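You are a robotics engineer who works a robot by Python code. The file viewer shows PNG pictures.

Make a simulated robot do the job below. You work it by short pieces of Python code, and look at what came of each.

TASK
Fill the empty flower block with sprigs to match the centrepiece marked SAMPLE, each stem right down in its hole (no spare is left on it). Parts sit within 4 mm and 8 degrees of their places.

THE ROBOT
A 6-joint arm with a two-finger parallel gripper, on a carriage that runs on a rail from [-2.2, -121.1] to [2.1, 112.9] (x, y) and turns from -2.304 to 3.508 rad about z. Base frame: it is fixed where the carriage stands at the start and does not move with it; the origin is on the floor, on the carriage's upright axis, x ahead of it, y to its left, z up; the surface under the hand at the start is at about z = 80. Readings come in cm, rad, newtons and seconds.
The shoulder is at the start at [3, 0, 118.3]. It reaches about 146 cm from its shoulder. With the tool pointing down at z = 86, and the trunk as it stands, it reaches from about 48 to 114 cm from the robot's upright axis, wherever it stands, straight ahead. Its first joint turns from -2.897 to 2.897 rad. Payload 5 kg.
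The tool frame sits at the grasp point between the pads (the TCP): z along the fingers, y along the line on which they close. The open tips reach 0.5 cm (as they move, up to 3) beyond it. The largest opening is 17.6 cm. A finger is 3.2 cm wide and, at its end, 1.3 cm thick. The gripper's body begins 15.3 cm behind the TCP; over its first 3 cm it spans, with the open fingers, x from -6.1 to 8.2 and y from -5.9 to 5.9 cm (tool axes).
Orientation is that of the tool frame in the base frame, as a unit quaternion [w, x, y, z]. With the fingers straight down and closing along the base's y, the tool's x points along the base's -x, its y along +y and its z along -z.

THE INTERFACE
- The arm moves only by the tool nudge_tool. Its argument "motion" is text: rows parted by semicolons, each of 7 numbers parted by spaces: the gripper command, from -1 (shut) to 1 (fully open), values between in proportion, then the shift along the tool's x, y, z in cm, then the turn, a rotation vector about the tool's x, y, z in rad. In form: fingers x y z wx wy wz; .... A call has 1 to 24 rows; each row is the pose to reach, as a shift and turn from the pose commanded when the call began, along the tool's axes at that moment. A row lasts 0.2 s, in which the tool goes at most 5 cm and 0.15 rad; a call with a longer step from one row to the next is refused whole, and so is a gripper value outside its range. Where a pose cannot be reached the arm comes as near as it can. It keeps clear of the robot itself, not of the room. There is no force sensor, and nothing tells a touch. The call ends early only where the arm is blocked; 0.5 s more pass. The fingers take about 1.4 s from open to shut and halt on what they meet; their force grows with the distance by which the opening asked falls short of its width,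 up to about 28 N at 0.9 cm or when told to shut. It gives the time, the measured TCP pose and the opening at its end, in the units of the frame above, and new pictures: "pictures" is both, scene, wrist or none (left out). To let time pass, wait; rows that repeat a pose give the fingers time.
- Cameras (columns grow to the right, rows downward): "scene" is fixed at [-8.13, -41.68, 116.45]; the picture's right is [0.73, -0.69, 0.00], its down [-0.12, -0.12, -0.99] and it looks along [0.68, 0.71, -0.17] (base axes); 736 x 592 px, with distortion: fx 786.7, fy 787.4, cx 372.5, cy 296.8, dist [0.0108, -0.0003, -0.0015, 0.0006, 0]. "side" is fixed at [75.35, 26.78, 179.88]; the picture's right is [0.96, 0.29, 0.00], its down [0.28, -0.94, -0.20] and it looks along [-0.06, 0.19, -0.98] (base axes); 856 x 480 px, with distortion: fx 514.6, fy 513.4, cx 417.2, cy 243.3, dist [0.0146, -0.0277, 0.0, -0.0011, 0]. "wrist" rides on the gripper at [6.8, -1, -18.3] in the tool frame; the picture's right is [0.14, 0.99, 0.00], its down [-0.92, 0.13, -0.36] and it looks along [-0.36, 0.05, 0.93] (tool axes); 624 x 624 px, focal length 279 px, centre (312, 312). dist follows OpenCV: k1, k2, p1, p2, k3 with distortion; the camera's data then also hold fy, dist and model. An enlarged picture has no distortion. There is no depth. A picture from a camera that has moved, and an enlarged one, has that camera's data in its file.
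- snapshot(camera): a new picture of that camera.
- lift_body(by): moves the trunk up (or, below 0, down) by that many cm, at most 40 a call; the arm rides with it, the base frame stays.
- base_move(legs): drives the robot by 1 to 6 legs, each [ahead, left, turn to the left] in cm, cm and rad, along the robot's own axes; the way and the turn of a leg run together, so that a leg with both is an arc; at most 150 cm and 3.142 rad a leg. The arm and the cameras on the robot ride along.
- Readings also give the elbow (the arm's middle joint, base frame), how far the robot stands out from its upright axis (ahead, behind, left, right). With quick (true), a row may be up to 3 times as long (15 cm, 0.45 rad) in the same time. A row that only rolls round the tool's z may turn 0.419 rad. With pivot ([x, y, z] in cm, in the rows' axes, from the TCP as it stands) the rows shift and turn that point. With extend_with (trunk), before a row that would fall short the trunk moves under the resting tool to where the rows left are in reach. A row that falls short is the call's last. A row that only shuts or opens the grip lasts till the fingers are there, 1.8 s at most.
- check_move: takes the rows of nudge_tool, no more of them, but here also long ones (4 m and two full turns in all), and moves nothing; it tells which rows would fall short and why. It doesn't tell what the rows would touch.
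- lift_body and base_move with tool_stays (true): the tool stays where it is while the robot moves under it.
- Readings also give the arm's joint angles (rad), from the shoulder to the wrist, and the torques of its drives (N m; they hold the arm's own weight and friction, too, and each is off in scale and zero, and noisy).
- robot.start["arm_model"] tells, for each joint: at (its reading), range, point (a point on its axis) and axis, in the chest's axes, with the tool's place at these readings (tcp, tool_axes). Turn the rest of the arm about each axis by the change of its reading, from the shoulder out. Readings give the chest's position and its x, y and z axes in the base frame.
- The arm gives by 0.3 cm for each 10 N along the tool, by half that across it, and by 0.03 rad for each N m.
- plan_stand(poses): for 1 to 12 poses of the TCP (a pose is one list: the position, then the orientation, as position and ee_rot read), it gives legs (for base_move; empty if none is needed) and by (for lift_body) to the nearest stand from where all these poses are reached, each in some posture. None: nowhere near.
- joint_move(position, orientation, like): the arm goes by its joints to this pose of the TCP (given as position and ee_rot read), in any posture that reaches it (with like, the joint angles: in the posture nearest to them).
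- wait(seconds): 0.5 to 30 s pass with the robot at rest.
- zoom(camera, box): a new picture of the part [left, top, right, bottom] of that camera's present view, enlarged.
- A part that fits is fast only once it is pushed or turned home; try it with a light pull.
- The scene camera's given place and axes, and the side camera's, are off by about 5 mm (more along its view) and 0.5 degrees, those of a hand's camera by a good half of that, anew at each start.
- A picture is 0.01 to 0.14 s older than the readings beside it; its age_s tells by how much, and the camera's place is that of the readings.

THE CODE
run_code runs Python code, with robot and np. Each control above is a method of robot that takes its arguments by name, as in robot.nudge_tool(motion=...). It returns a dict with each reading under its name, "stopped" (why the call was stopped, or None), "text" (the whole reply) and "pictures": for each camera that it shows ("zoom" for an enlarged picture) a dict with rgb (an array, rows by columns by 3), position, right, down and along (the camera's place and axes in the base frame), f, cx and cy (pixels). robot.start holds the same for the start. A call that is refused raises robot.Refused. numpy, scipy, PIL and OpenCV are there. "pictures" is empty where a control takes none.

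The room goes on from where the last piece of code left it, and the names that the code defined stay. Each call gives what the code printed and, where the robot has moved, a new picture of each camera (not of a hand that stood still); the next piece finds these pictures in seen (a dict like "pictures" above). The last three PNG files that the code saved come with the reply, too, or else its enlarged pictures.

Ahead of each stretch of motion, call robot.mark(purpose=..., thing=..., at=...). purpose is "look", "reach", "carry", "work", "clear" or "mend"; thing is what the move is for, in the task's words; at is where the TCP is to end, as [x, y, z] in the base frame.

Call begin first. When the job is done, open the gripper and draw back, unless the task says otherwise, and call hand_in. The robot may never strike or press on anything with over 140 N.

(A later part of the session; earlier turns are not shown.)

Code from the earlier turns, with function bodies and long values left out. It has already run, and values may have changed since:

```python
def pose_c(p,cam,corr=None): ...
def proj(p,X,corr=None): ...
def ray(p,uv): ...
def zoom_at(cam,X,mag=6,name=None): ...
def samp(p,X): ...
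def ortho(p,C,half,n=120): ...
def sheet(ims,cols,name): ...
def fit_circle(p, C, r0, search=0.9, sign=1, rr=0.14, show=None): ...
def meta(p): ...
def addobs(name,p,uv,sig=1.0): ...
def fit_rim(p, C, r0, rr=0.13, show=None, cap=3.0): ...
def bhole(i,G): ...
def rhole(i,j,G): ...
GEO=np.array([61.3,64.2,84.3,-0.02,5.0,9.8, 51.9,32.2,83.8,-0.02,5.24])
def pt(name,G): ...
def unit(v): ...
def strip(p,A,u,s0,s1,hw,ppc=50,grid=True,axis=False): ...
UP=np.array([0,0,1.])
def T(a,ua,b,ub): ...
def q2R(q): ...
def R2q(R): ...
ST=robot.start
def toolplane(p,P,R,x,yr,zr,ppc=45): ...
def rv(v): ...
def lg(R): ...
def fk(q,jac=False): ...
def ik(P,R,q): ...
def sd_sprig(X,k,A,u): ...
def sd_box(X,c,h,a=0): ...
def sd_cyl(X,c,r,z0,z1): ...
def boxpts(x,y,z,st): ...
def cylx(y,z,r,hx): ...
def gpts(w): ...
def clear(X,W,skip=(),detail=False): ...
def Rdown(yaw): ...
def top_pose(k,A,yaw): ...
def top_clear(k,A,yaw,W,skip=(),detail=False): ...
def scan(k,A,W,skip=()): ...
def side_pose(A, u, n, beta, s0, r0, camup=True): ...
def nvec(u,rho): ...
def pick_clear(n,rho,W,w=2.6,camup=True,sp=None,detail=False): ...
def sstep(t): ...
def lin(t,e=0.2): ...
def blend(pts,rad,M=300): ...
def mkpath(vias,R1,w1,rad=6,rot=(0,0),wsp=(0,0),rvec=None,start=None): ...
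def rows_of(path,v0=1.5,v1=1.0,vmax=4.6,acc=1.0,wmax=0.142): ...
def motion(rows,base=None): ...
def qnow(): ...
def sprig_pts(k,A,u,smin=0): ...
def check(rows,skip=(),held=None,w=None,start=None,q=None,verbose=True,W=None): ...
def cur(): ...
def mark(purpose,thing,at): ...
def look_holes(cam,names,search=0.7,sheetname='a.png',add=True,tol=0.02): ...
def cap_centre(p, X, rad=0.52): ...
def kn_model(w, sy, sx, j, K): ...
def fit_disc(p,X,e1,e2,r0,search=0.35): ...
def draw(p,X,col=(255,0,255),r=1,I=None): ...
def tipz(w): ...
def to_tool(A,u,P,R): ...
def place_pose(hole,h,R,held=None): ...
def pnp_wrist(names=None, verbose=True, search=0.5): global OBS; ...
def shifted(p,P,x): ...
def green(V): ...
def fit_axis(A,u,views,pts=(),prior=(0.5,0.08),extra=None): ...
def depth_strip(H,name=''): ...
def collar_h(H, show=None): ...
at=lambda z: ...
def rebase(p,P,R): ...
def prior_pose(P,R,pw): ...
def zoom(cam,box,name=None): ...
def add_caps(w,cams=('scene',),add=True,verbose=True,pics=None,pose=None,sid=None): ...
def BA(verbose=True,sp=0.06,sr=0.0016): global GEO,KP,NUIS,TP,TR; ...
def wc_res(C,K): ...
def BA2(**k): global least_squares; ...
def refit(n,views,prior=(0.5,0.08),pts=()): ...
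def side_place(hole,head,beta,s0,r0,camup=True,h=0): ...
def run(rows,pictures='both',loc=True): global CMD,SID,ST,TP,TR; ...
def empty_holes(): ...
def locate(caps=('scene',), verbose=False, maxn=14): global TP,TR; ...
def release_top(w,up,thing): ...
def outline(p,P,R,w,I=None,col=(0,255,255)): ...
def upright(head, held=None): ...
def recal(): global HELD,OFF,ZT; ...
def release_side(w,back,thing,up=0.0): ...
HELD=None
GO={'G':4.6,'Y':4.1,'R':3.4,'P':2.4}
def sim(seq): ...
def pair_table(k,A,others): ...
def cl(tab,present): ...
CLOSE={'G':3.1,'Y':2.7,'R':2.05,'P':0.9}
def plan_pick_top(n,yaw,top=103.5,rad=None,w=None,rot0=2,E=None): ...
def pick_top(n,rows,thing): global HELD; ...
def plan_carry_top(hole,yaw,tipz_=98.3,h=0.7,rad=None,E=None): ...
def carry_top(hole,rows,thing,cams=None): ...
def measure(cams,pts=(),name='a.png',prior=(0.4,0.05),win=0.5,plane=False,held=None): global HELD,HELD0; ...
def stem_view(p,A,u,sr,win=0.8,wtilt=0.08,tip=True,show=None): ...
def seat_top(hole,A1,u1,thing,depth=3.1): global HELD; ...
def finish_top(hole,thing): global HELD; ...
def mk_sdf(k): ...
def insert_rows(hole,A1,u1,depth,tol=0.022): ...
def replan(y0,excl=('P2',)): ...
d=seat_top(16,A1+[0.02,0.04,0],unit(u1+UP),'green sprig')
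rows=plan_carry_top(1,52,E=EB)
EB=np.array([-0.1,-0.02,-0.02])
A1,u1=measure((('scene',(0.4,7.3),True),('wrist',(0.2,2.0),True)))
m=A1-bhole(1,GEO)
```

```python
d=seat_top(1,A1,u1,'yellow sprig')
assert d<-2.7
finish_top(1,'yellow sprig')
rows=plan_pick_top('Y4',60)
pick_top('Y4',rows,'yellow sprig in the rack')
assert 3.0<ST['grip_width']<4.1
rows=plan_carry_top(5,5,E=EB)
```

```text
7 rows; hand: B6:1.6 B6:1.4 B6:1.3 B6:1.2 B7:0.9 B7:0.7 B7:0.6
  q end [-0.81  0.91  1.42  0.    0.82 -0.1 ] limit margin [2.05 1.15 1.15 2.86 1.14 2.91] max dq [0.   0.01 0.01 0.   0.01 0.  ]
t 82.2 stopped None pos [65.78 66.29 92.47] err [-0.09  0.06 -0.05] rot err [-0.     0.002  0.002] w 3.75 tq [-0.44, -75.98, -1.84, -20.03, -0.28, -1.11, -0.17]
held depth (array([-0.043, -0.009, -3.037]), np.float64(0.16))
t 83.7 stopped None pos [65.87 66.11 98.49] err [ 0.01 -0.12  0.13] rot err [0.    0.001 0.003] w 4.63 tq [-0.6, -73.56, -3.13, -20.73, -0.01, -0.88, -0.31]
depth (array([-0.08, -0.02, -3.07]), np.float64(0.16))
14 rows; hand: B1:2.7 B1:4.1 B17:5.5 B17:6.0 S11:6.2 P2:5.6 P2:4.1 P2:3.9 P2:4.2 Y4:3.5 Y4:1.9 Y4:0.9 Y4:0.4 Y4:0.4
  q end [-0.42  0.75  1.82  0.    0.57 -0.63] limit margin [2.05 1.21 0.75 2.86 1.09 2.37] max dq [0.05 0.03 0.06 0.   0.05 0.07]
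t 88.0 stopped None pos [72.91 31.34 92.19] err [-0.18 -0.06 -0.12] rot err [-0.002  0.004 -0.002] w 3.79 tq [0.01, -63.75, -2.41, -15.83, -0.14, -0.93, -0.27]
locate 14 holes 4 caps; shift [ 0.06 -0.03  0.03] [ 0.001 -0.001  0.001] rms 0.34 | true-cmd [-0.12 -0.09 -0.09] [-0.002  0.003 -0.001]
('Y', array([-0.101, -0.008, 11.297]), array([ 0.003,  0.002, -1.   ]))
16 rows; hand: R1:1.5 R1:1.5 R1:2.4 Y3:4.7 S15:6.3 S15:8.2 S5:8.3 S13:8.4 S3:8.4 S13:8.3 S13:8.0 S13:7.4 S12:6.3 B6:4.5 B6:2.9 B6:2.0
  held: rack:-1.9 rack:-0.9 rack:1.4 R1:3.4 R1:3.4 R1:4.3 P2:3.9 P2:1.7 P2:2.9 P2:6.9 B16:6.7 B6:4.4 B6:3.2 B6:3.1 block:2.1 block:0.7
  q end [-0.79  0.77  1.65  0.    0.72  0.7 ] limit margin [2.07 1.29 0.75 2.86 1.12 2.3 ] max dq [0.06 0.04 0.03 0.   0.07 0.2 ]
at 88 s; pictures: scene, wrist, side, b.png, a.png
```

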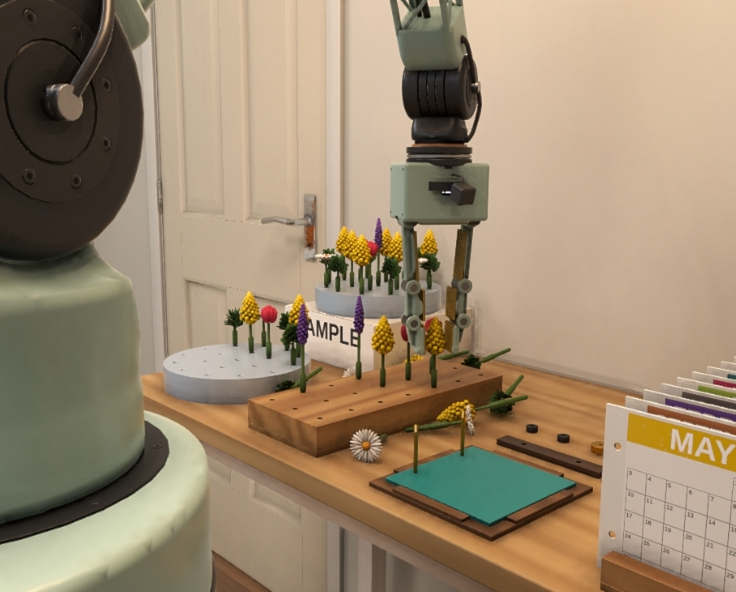

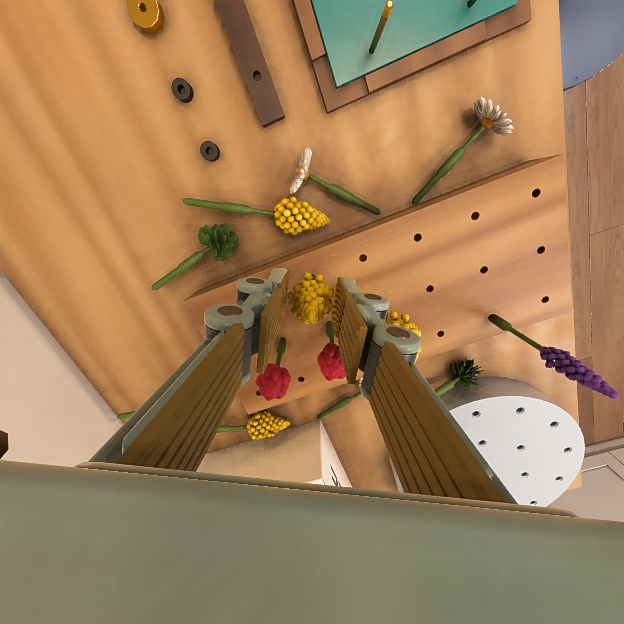

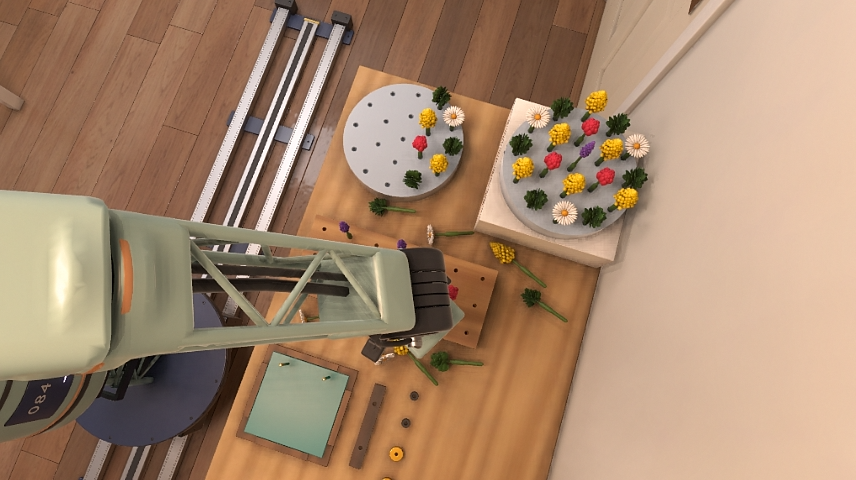

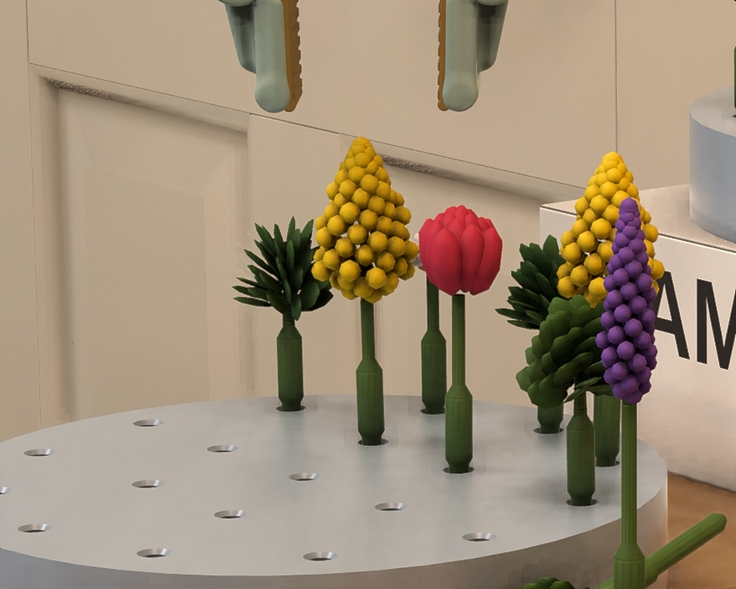

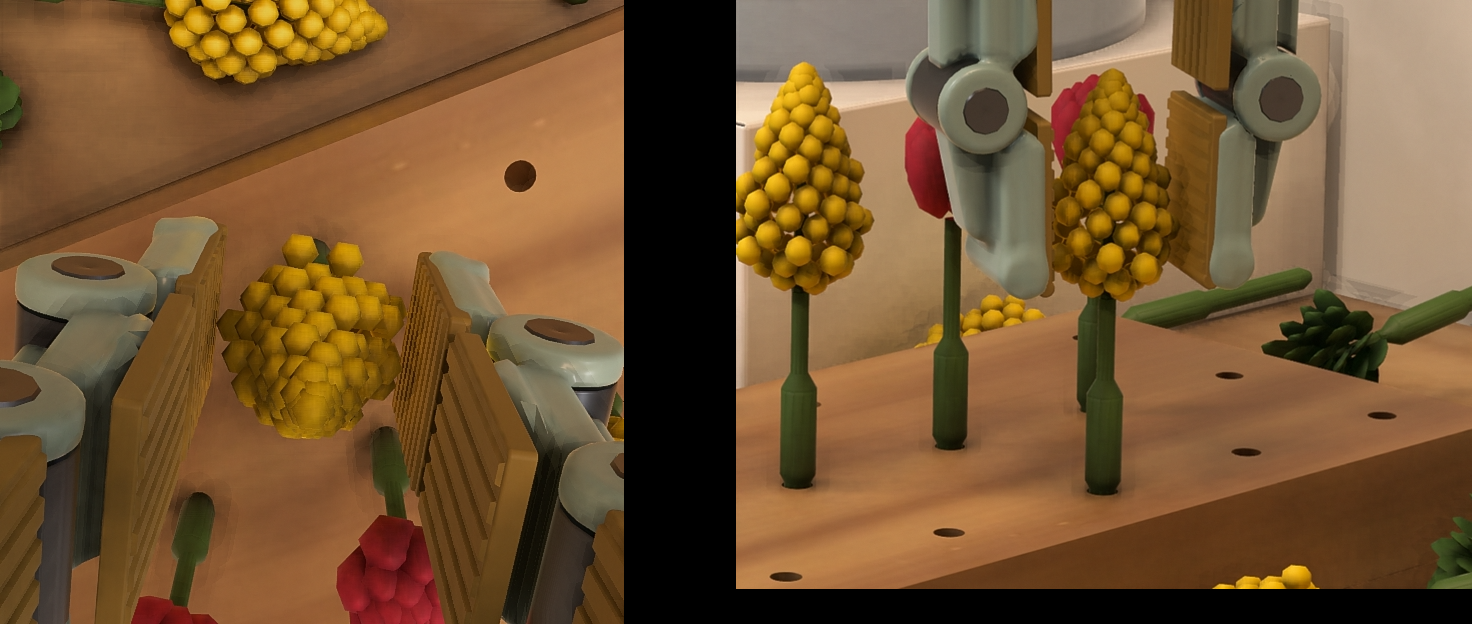

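```python
carry_top(5,rows,'yellow sprig')
H0=HELD
A1,u1=measure((('scene',(0.4,7.3),True),('wrist',(0.2,1.5),True)),win=0.25); m=A1-bhole(5,GEO); print('miss',m)
```

```text
t 91.7 stopped None pos [61.07 58.72 96.07] err [-0.22 -0.06  0.06] rot err [ 0.002 -0.     0.003] w 3.79 tq [-1.75, -68.72, -2.3, -19.53, -0.1, -0.85, -0.19]
locate 14 holes 4 caps; shift [ 0.04 -0.06  0.05] [ 0.002  0.    -0.002] rms 0.32 | true-cmd [-0.18 -0.12  0.11] [ 0.004 -0.     0.001]
   scene off -0.07 slope 0.003 shift 0.00 tip -0.01 score 3.95
   wrist off -0.03 slope -0.000 shift -0.02 tip -0.53 score 2.64
   fit resid [-0.3  0.  -0.1  0.1  0.2  0.5  0.2]
   tip [61.111 58.711 84.822] axis [ 0.002 -0.002  1.   ] in hand (array([-0.001,  0.008, 11.302]), array([-0.002,  0.001, -1.   ]))
miss [-0.175 -0.052  0.825]
at 92 s; pictures: scene, wrist, side, b.png, a.png
```

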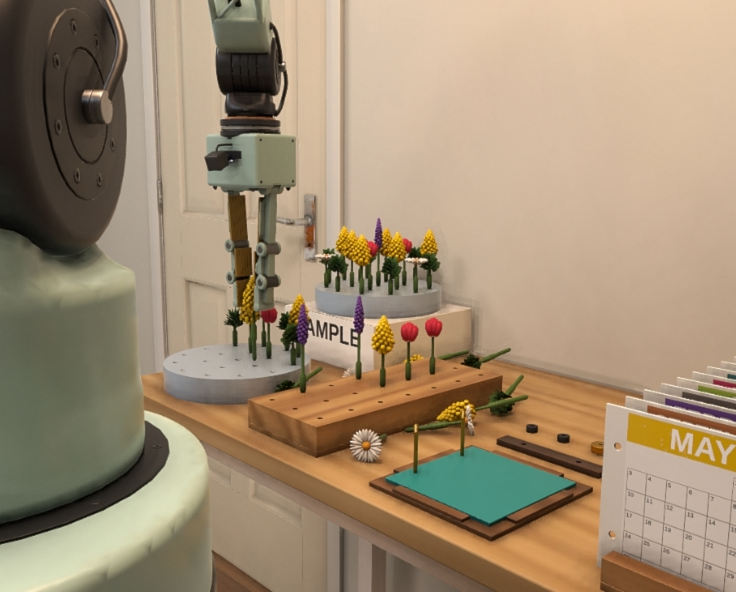

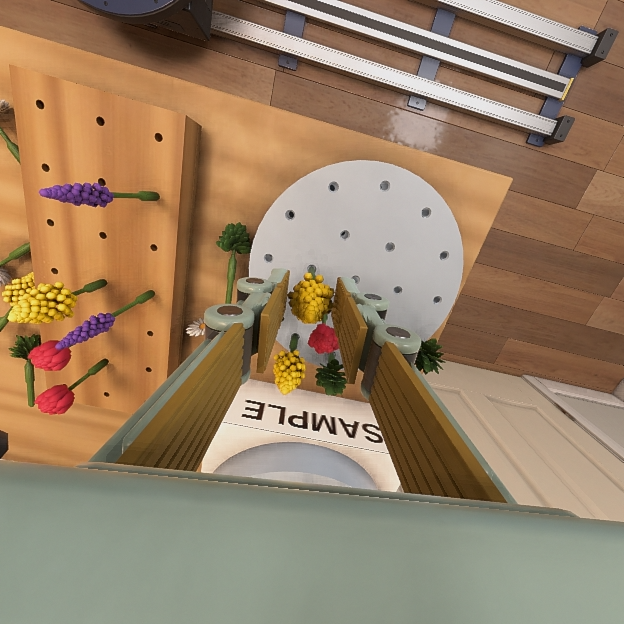

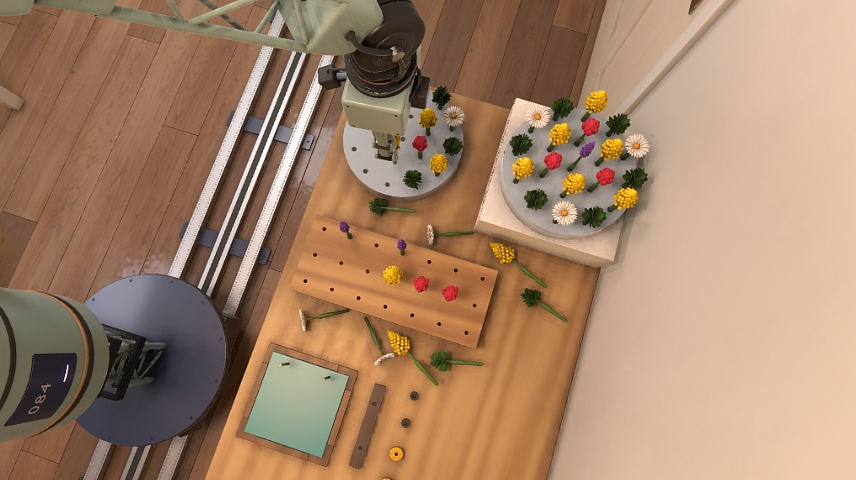

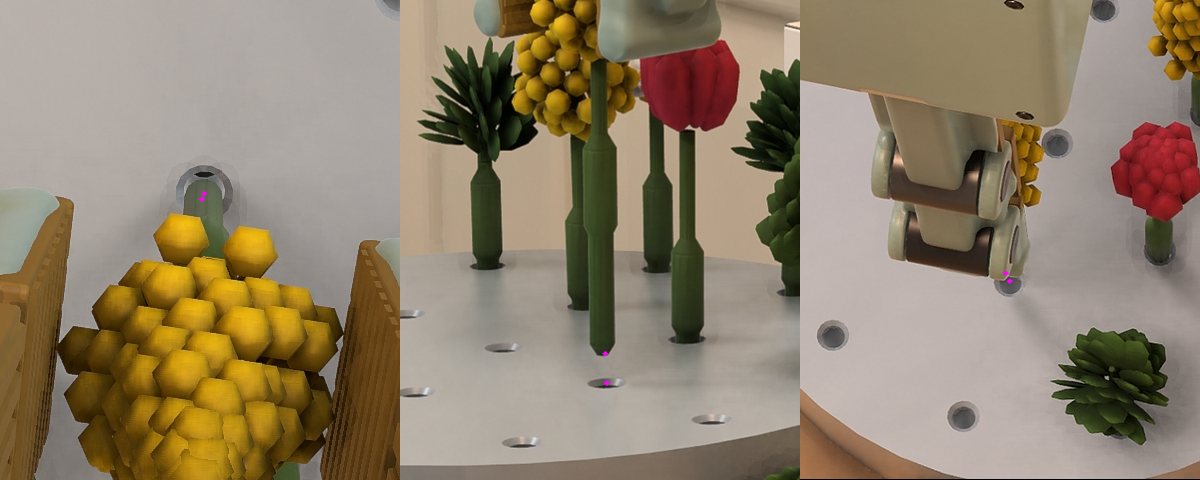

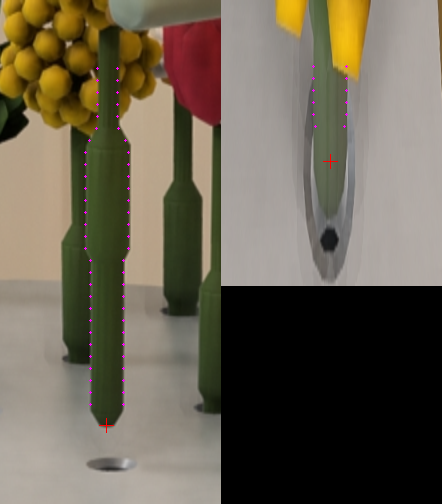

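```python
GO['R']=3.8; CLOSE['R']=2.4
d=seat_top(5,A1,u1,'yellow sprig')
assert d<-2.7
finish_top(5,'yellow sprig')
rows=plan_pick_top('R1',-3)
pick_top('R1',rows,'red sprig in the rack')
assert 2.6<ST['grip_width']<3.4
rows=plan_carry_top(2,-8,E=EB)
```

```text
7 rows; hand: B6:1.7 B6:1.6 B6:1.5 B6:1.5 B6:1.5 B16:1.2 B16:1.1
  q end [-0.79  0.81  1.66  0.    0.66  0.7 ] limit margin [2.07 1.25 0.9  2.86 1.29 2.3 ] max dq [0.   0.01 0.01 0.   0.01 0.  ]
t 93.4 stopped None pos [61.32 58.78 92.15] err [-0.12 -0.02  0.06] rot err [ 0.001 -0.002  0.003] w 3.79 tq [2.12, -67.1, -2.29, -18.61, -0.26, -1.37, -0.14]
held depth (array([ 0.018, -0.01 , -3.058]), np.float64(0.159))
t 95.3 stopped None pos [61.37 58.77 97.94] err [-0.06 -0.03  0.  ] rot err [0.001 0.    0.002] w 4.69 tq [-0.96, -68.45, -2.79, -19.24, -0.05, -0.88, -0.24]
depth (array([ 0.007, -0.008, -3.047]), np.float64(0.159))
11 rows; hand: B5:2.6 B5:3.9 B5:5.4 P2:5.8 P2:4.0 P2:3.7 P2:3.3 R1:3.4 R1:1.4 R1:0.6 R1:0.6
  q end [-0.48  0.76  1.76  0.    0.62  0.53] limit margin [2.08 1.3  0.81 2.86 1.2  2.31] max dq [0.06 0.03 0.02 0.   0.04 0.03]
t 99.6 stopped None pos [73.02 36.5  93.54] err [-0.16 -0.1   0.08] rot err [ 0.001 -0.001 -0.   ] w 3.22 tq [-0.47, -62.3, -2.55, -16.32, 0.0, -0.78, -0.3]
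locate 9 holes 4 caps; shift [-0.    0.02  0.02] [-0.  0.  0.] rms 0.34 | true-cmd [-0.17 -0.08  0.1 ] [ 0.001 -0.001  0.   ]
('R', array([-0.06 ,  0.052, 12.64 ]), array([-0.   ,  0.001, -1.   ]))
17 rows; hand: Y3:2.2 R2:2.6 Y3:3.6 P2:4.7 S5:6.5 S5:8.0 S0:8.1 S3:9.0 S3:9.0 S3:9.0 S13:8.9 S13:8.5 S13:8.0 S12:6.7 B1:4.4 B1:3.0 B1:2.5
  held: rack:-1.9 rack:-1.1 rack:1.2 Y3:3.1 Y3:3.5 P2:4.5 P2:3.3 P2:4.3 S12:6.1 B17:5.5 B5:4.9 B1:3.8 B1:3.2 B1:2.9 B1:2.7 block:2.1 block:0.7
  q end [-0.86  0.85  1.43  0.    0.86  1.  ] limit margin [2.   1.21 0.8  2.86 1.   2.  ] max dq [0.05 0.04 0.05 0.   0.07 0.07]
at 100 s; pictures: scene, wrist, side, b.png, a.png
```

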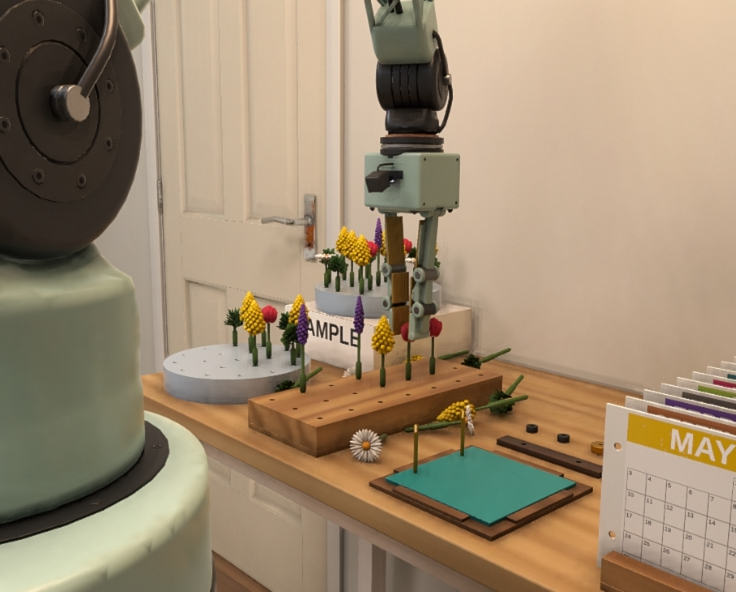

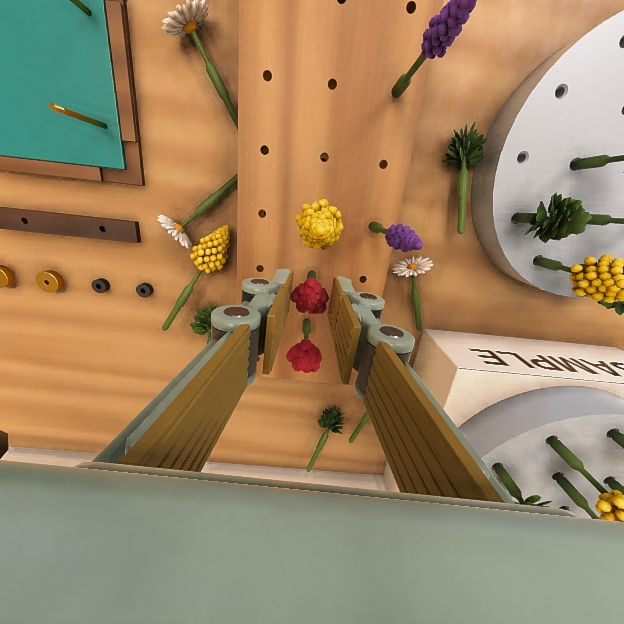

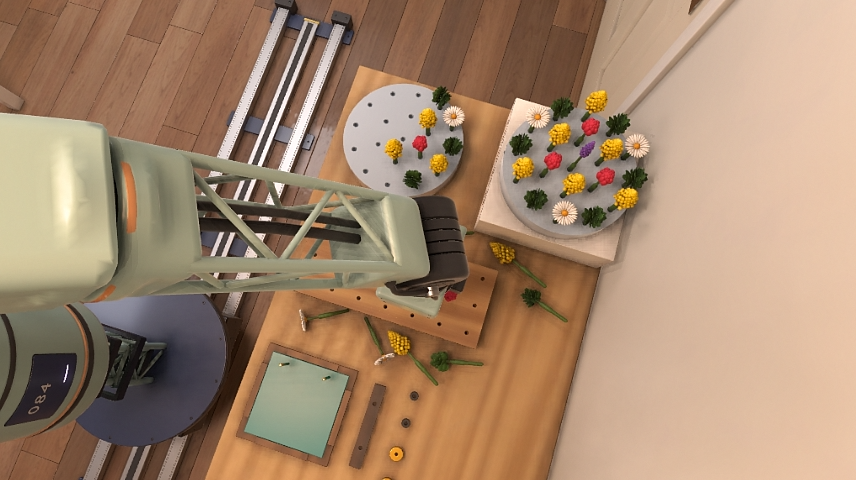

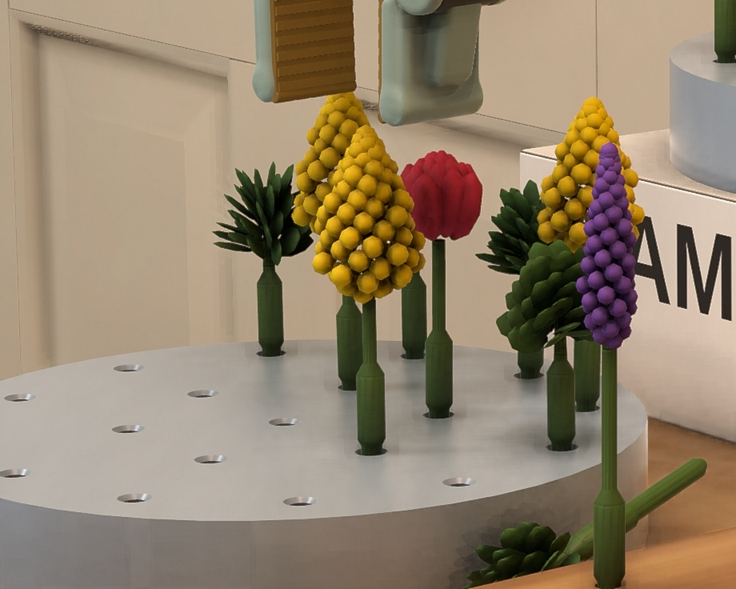

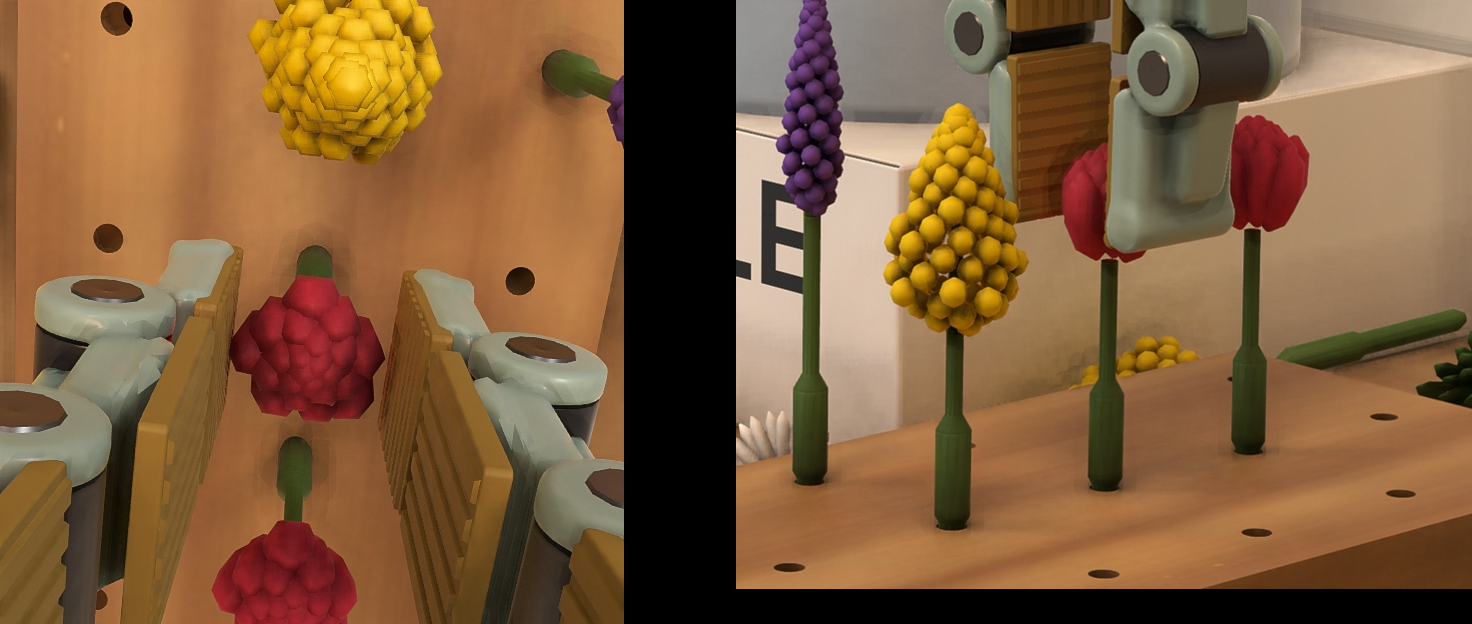

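```python
carry_top(2,rows,'red sprig')
H0=HELD
A1,u1=measure((('scene',(0.4,8.0),True),('wrist',(0.2,2.0),True)),win=0.3); m=A1-bhole(2,GEO); print('miss',m)
```

```text
t 103.5 stopped None pos [61.41 68.63 97.59] err [-0.09 -0.1   0.23] rot err [ 0.003 -0.002 -0.   ] w 3.22 tq [-0.77, -71.03, -2.5, -19.86, -0.06, -0.89, -0.25]
locate 14 holes 4 caps; shift [-0.09 -0.02 -0.07] [0.    0.002 0.   ] rms 0.3 | true-cmd [-0.18 -0.12  0.16] [0.004 0.    0.   ]
   scene off -0.03 slope 0.010 shift -0.07 tip -0.09 score 4.59
   wrist off -0.00 slope 0.015 shift 0.00 tip -0.57 score 3.90
   fit resid [-0.2  0.  -0.1  0.3 -0.2  0.4 -0.2]
   tip [61.298 68.713 84.793] axis [ 0.008 -0.012  1.   ] in hand (array([ 0.028,  0.057, 12.727]), array([-0.009, -0.007, -1.   ]))
miss [-0.166 -0.039  0.795]
at 103 s; pictures: scene, wrist, side, b.png, a.png
```

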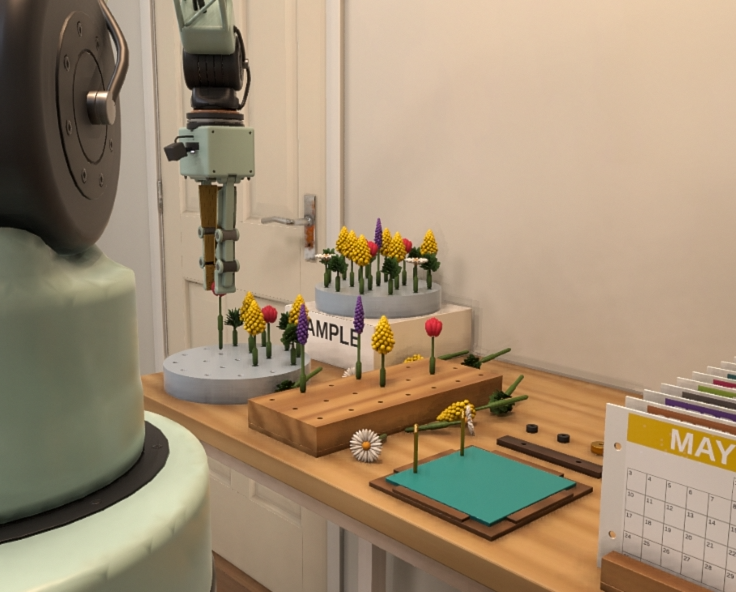

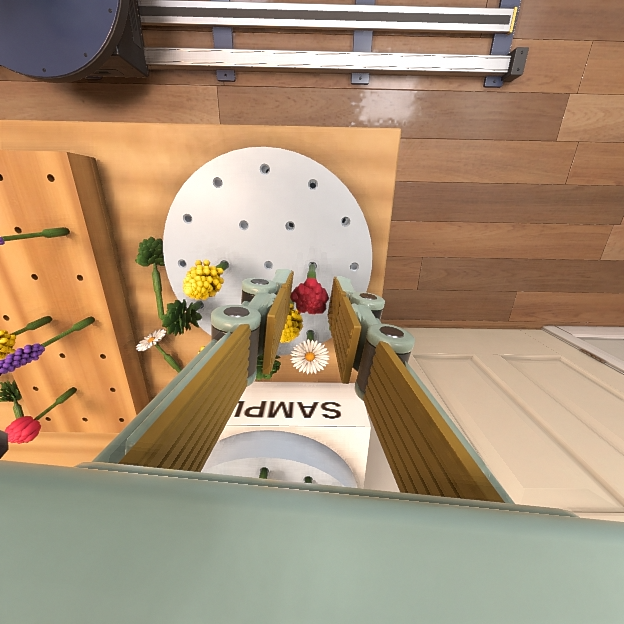

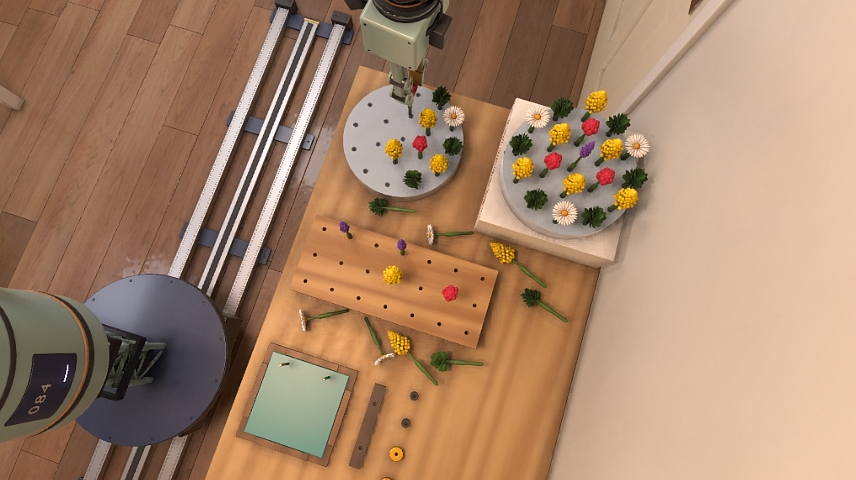

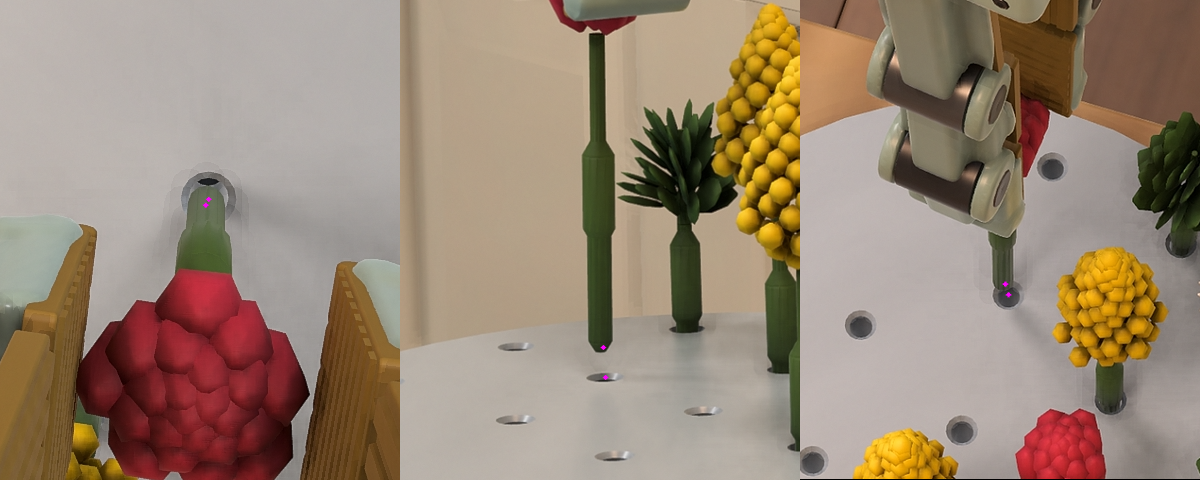

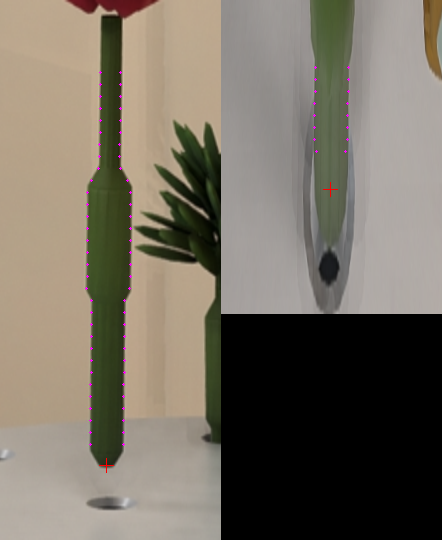

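```python
def shift_check():
    for cam in('side','scene'):
        o=look_holes(cam,empty_holes(),0.3,sheetname=None,add=False)
        for c in 'BR':
            v=[x for n,x in o.items() if n[0]==c]
            if v: print(cam,c,len(v),np.median(v,0)[:2].round(3))
shift_check()
d=seat_top(2,A1,u1,'red sprig')
assert d<-2.7
finish_top(2,'red sprig')
rows=plan_pick_top('R2',-8)
pick_top('R2',rows,'red sprig in the rack')
assert 2.6<ST['grip_width']<3.4
rows=plan_carry_top(4,-10,E=EB)
```

```text
side B 8 [0.005 0.001]
side R 17 [-0.001 -0.001]
scene B 11 [-0.002 -0.   ]
scene R 15 [-0.     0.004]
7 rows; hand: B1:2.2 B1:2.0 B1:1.8 B1:1.5 B1:1.2 B1:1.1 B1:1.0
  q end [-0.86  0.89  1.45  0.    0.81  1.  ] limit margin [2.   1.17 1.12 2.86 1.15 2.  ] max dq [0.   0.01 0.01 0.   0.01 0.  ]
t 105.3 stopped None pos [61.35 68.77 93.54] err [-0.29  0.03  0.08] rot err [ 0.004 -0.     0.   ] w 3.22 tq [-0.35, -70.62, -0.34, -18.13, -0.14, -0.98, -0.27]
held depth (array([-0.02,  0.  , -3.06]), np.float64(0.16))
t 106.6 stopped None pos [61.56 68.73 96.5 ] err [-0.08 -0.01  0.04] rot err [ 0.004 -0.002 -0.   ] w 4.09 tq [-1.42, -74.03, -2.58, -20.53, -0.19, -1.16, -0.15]
depth (array([-0.02,  0.  , -3.06]), np.float64(0.16))
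14 rows; hand: B2:2.4 B1:3.5 B1:5.1 B1:5.9 B17:6.1 B17:6.2 P2:6.1 P2:5.4 S15:6.1 R2:5.8 R2:3.3 R2:1.4 R2:0.6 R2:0.6
  q end [-0.45  0.81  1.64  0.    0.7   0.59] limit margin [2.   1.21 0.93 2.86 1.09 2.  ] max dq [0.05 0.03 0.04 0.   0.04 0.05]
t 110.6 stopped None pos [78.45 36.5  93.52] err [ 0.08 -0.01  0.06] rot err [ 0.    -0.     0.003] w 3.15 tq [-0.18, -69.61, -3.31, -18.26, -0.11, -1.13, -0.11]
locate 11 holes 4 caps; shift [-0.12  0.01 -0.03] [-0.  0. -0.] rms 0.21 | true-cmd [-0.04  0.    0.03] [ 0.    -0.     0.003]
('R', array([ 0.056, -0.033, 12.568]), array([-0.,  0., -1.]))
17 rows; hand: DC:5.9 DC:5.9 S15:5.9 S15:5.9 S5:6.4 S5:7.9 S0:8.1 S0:8.1 S3:9.0 S3:9.0 S13:8.9 S12:10.3 block:20.1 B5:6.7 B5:4.3 B5:3.0 B5:2.4
  held: rack:-1.9 rack:-1.1 rack:1.1 rack:4.1 DC:5.9 P2:7.5 P2:5.7 P2:4.3 P2:5.0 B16:7.8 B5:4.9 B5:2.8 B5:2.6 B5:2.8 B5:2.7 block:2.0 block:0.7
  q end [-0.85  0.75  1.67  0.    0.72  1.02] limit margin [2.02 1.25 0.89 2.86 1.07 1.98] max dq [0.05 0.04 0.02 0.   0.06 0.06]
at 111 s; pictures: scene, wrist, side, b.png, a.png
```

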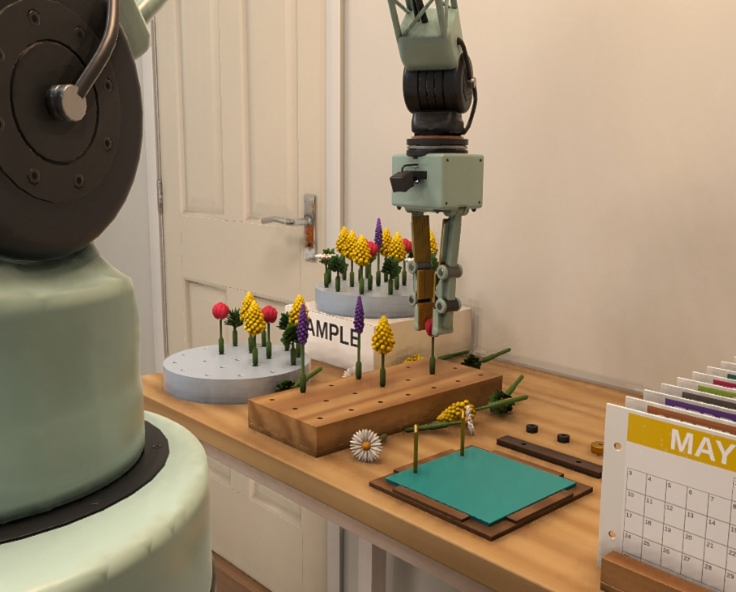

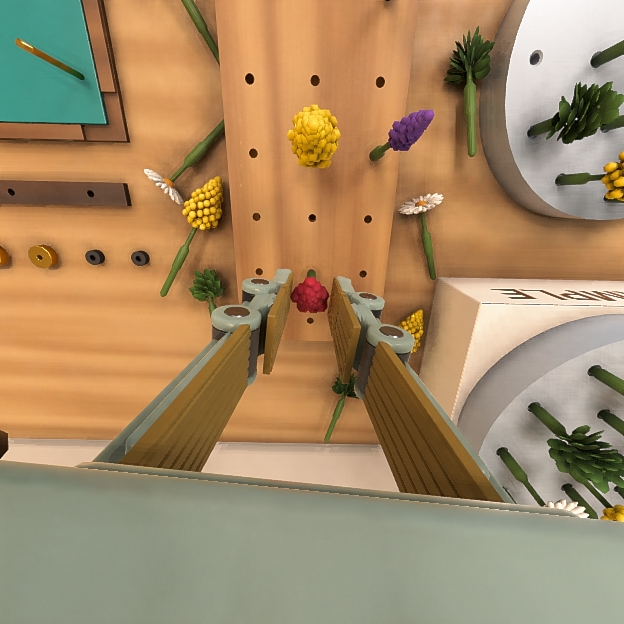

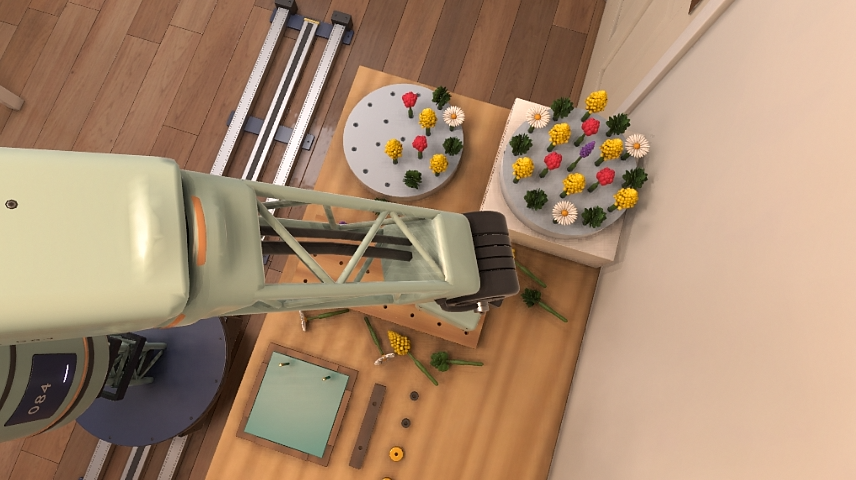

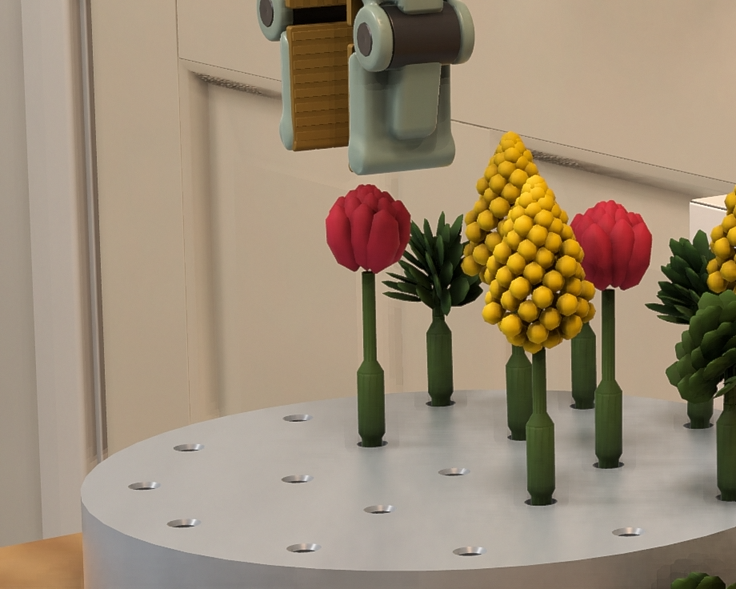

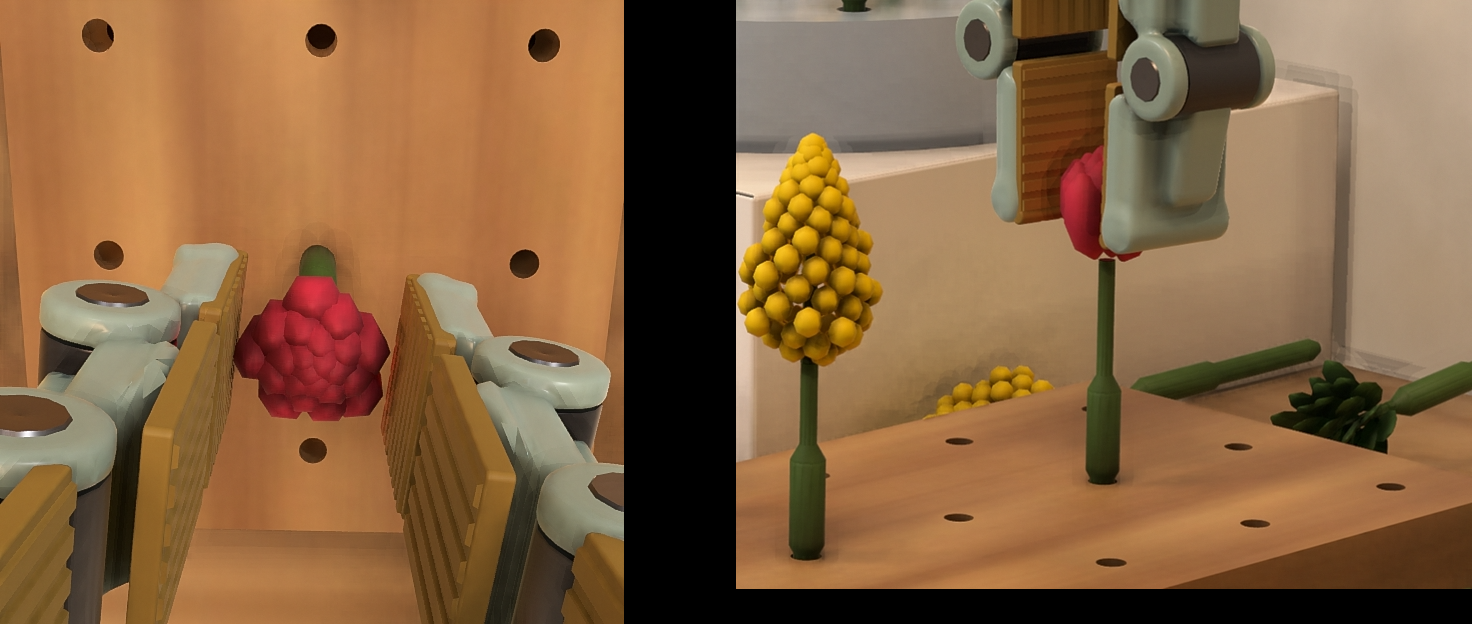

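```python
carry_top(4,rows,'red sprig')
H0=HELD
A1,u1=measure((('scene',(0.4,8.0),True),('wrist',(0.2,2.0),True)),win=0.25); m=A1-bhole(4,GEO); print('miss',m)
```

```text
t 114.5 stopped None pos [57.05 61.59 97.19] err [-0.12  0.21 -0.1 ] rot err [-0.004 -0.    -0.001] w 3.15 tq [-1.48, -65.96, -1.8, -19.41, 0.1, -0.78, -0.4]
locate 14 holes 0 caps; shift [-0.04 -0.04 -0.02] [-0.     0.001 -0.001] rms 0.09 | true-cmd [-0.16  0.16 -0.12] [-0.004  0.    -0.002]
   scene off 0.00 slope -0.004 shift -0.04 tip -0.05 score 4.12
   wrist off 0.04 slope -0.011 shift 0.01 tip 0.07 score 3.51
   fit resid [ 0.3 -0.   0.1 -0.2  0.1 -0.5  0. ]
   tip [56.943 61.423 84.563] axis [-0.     0.012  1.   ] in hand (array([ 0.046, -0.078, 12.607]), array([ 0.002,  0.008, -1.   ]))
miss [-0.063  0.086  0.565]
at 114 s; pictures: scene, wrist, side, b.png, a.png
```

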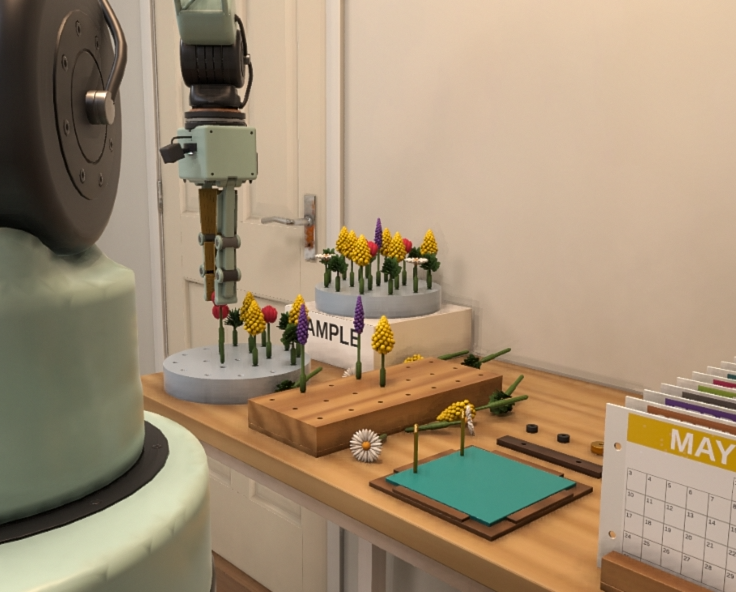

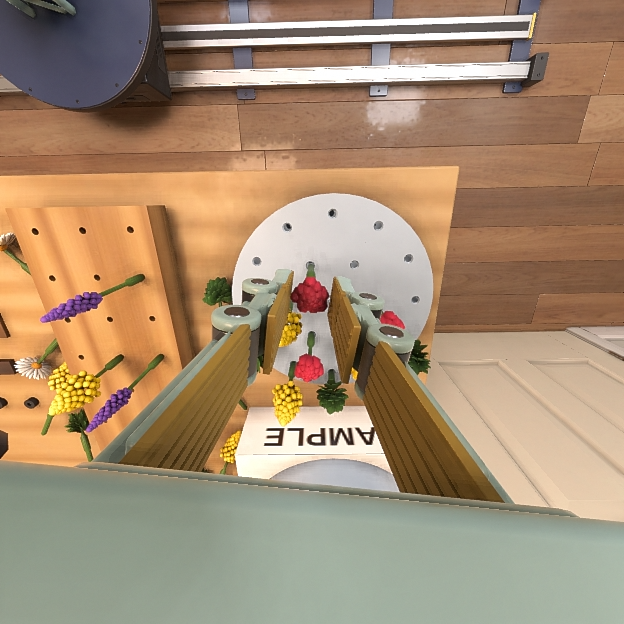

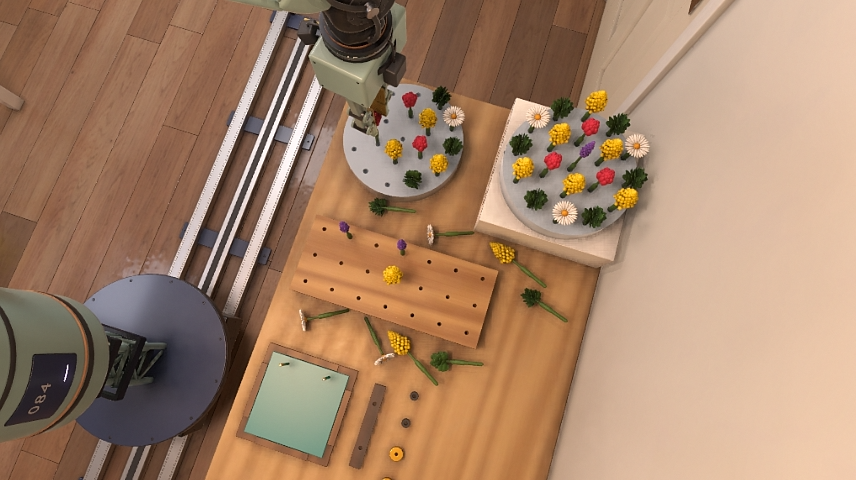

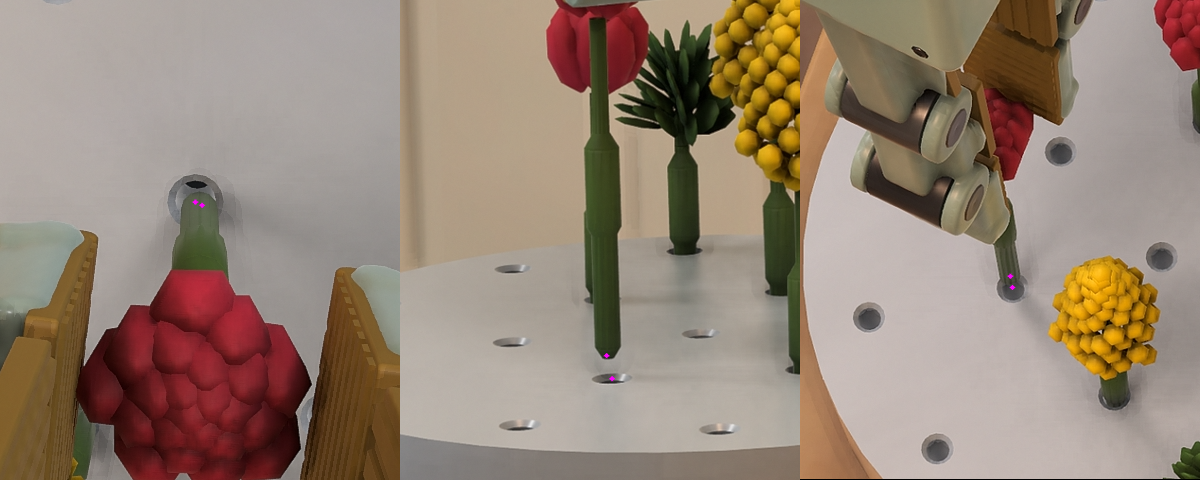

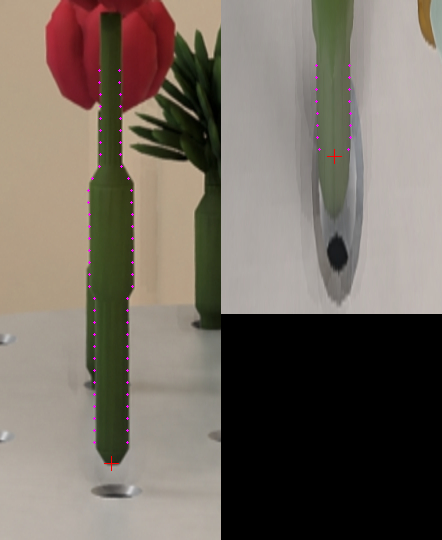

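```python
d=seat_top(4,A1,u1,'red sprig')
assert d<-2.7
finish_top(4,'red sprig')
rows=plan_pick_top('Y3',52)
pick_top('Y3',rows,'yellow sprig in the rack')
assert 3.0<ST['grip_width']<4.1
rows=plan_carry_top(3,58,E=EB)
```

```text
7 rows; hand: B5:2.3 B5:2.1 B5:1.9 B5:1.6 B5:1.3 B5:1.1 B5:1.1
  q end [-0.85  0.79  1.69  0.    0.67  1.02] limit margin [2.01 1.27 0.88 2.86 1.28 1.97] max dq [0.   0.01 0.01 0.   0.01 0.01]
t 116.3 stopped None pos [57.23 61.33 93.62] err [ 0.02 -0.02 -0.  ] rot err [-0.001  0.001 -0.001] w 3.15 tq [0.28, -67.05, -1.01, -18.28, -0.24, -1.05, -0.16]
held depth (array([ 0.038, -0.001, -2.919]), np.float64(0.16))
t 117.8 stopped None pos [57.22 61.35 96.48] err [ 0.01 -0.   -0.14] rot err [ 0. -0. -0.] w 3.99 tq [-0.38, -68.02, -1.73, -18.67, -0.04, -0.82, -0.1]
depth (array([-0.104, -0.025, -3.04 ]), np.float64(0.147))
14 rows; hand: B4:2.5 B5:3.7 B5:5.2 B5:5.8 B5:6.4 S11:6.2 P2:4.8 P2:3.8 P2:3.5 P2:2.1 P2:1.9 Y3:1.0 Y3:0.4 Y3:0.4
  q end [-0.51  0.73  1.87  0.    0.54 -0.39] limit margin [2.02 1.31 0.69 2.86 1.23 1.98] max dq [0.04 0.03 0.02 0.   0.05 0.18]
t 121.6 stopped None pos [67.89 36.6  92.32] err [-0.09 -0.09  0.01] rot err [ 0.001  0.002 -0.003] w 3.78 tq [-0.61, -63.34, -2.21, -15.33, -0.2, -0.96, -0.36]
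locate 14 holes 4 caps; shift [-0.04  0.04  0.  ] [-0.    -0.001  0.   ] rms 0.39 | true-cmd [-0.14 -0.05  0.01] [ 0.001  0.001 -0.003]
('Y', array([-0.044, -0.032, 11.398]), array([-0.   ,  0.002, -1.   ]))
17 rows; hand: P2:1.6 P2:1.7 P2:1.8 P2:2.3 P2:4.1 S13:7.3 S13:8.2 S13:8.4 S13:8.4 S13:8.4 S12:9.9 block:21.4 block:18.6 B4:6.8 B4:4.3 B4:2.7 B4:1.8
  held: rack:-1.9 rack:-1.1 rack:1.0 P2:3.2 P2:4.0 P2:2.7 P2:1.8 P2:4.1 P1:7.9 B5:5.1 B5:3.7 B5:4.0 B4:3.5 B4:3.2 B2:3.1 block:2.0 block:0.7
  q end [-0.89  0.8   1.58  0.    0.76 -0.13] limit margin [1.98 1.26 0.69 2.86 1.09 2.61] max dq [0.05 0.04 0.05 0.   0.07 0.04]
at 122 s; pictures: scene, wrist, side, b.png, a.png
```

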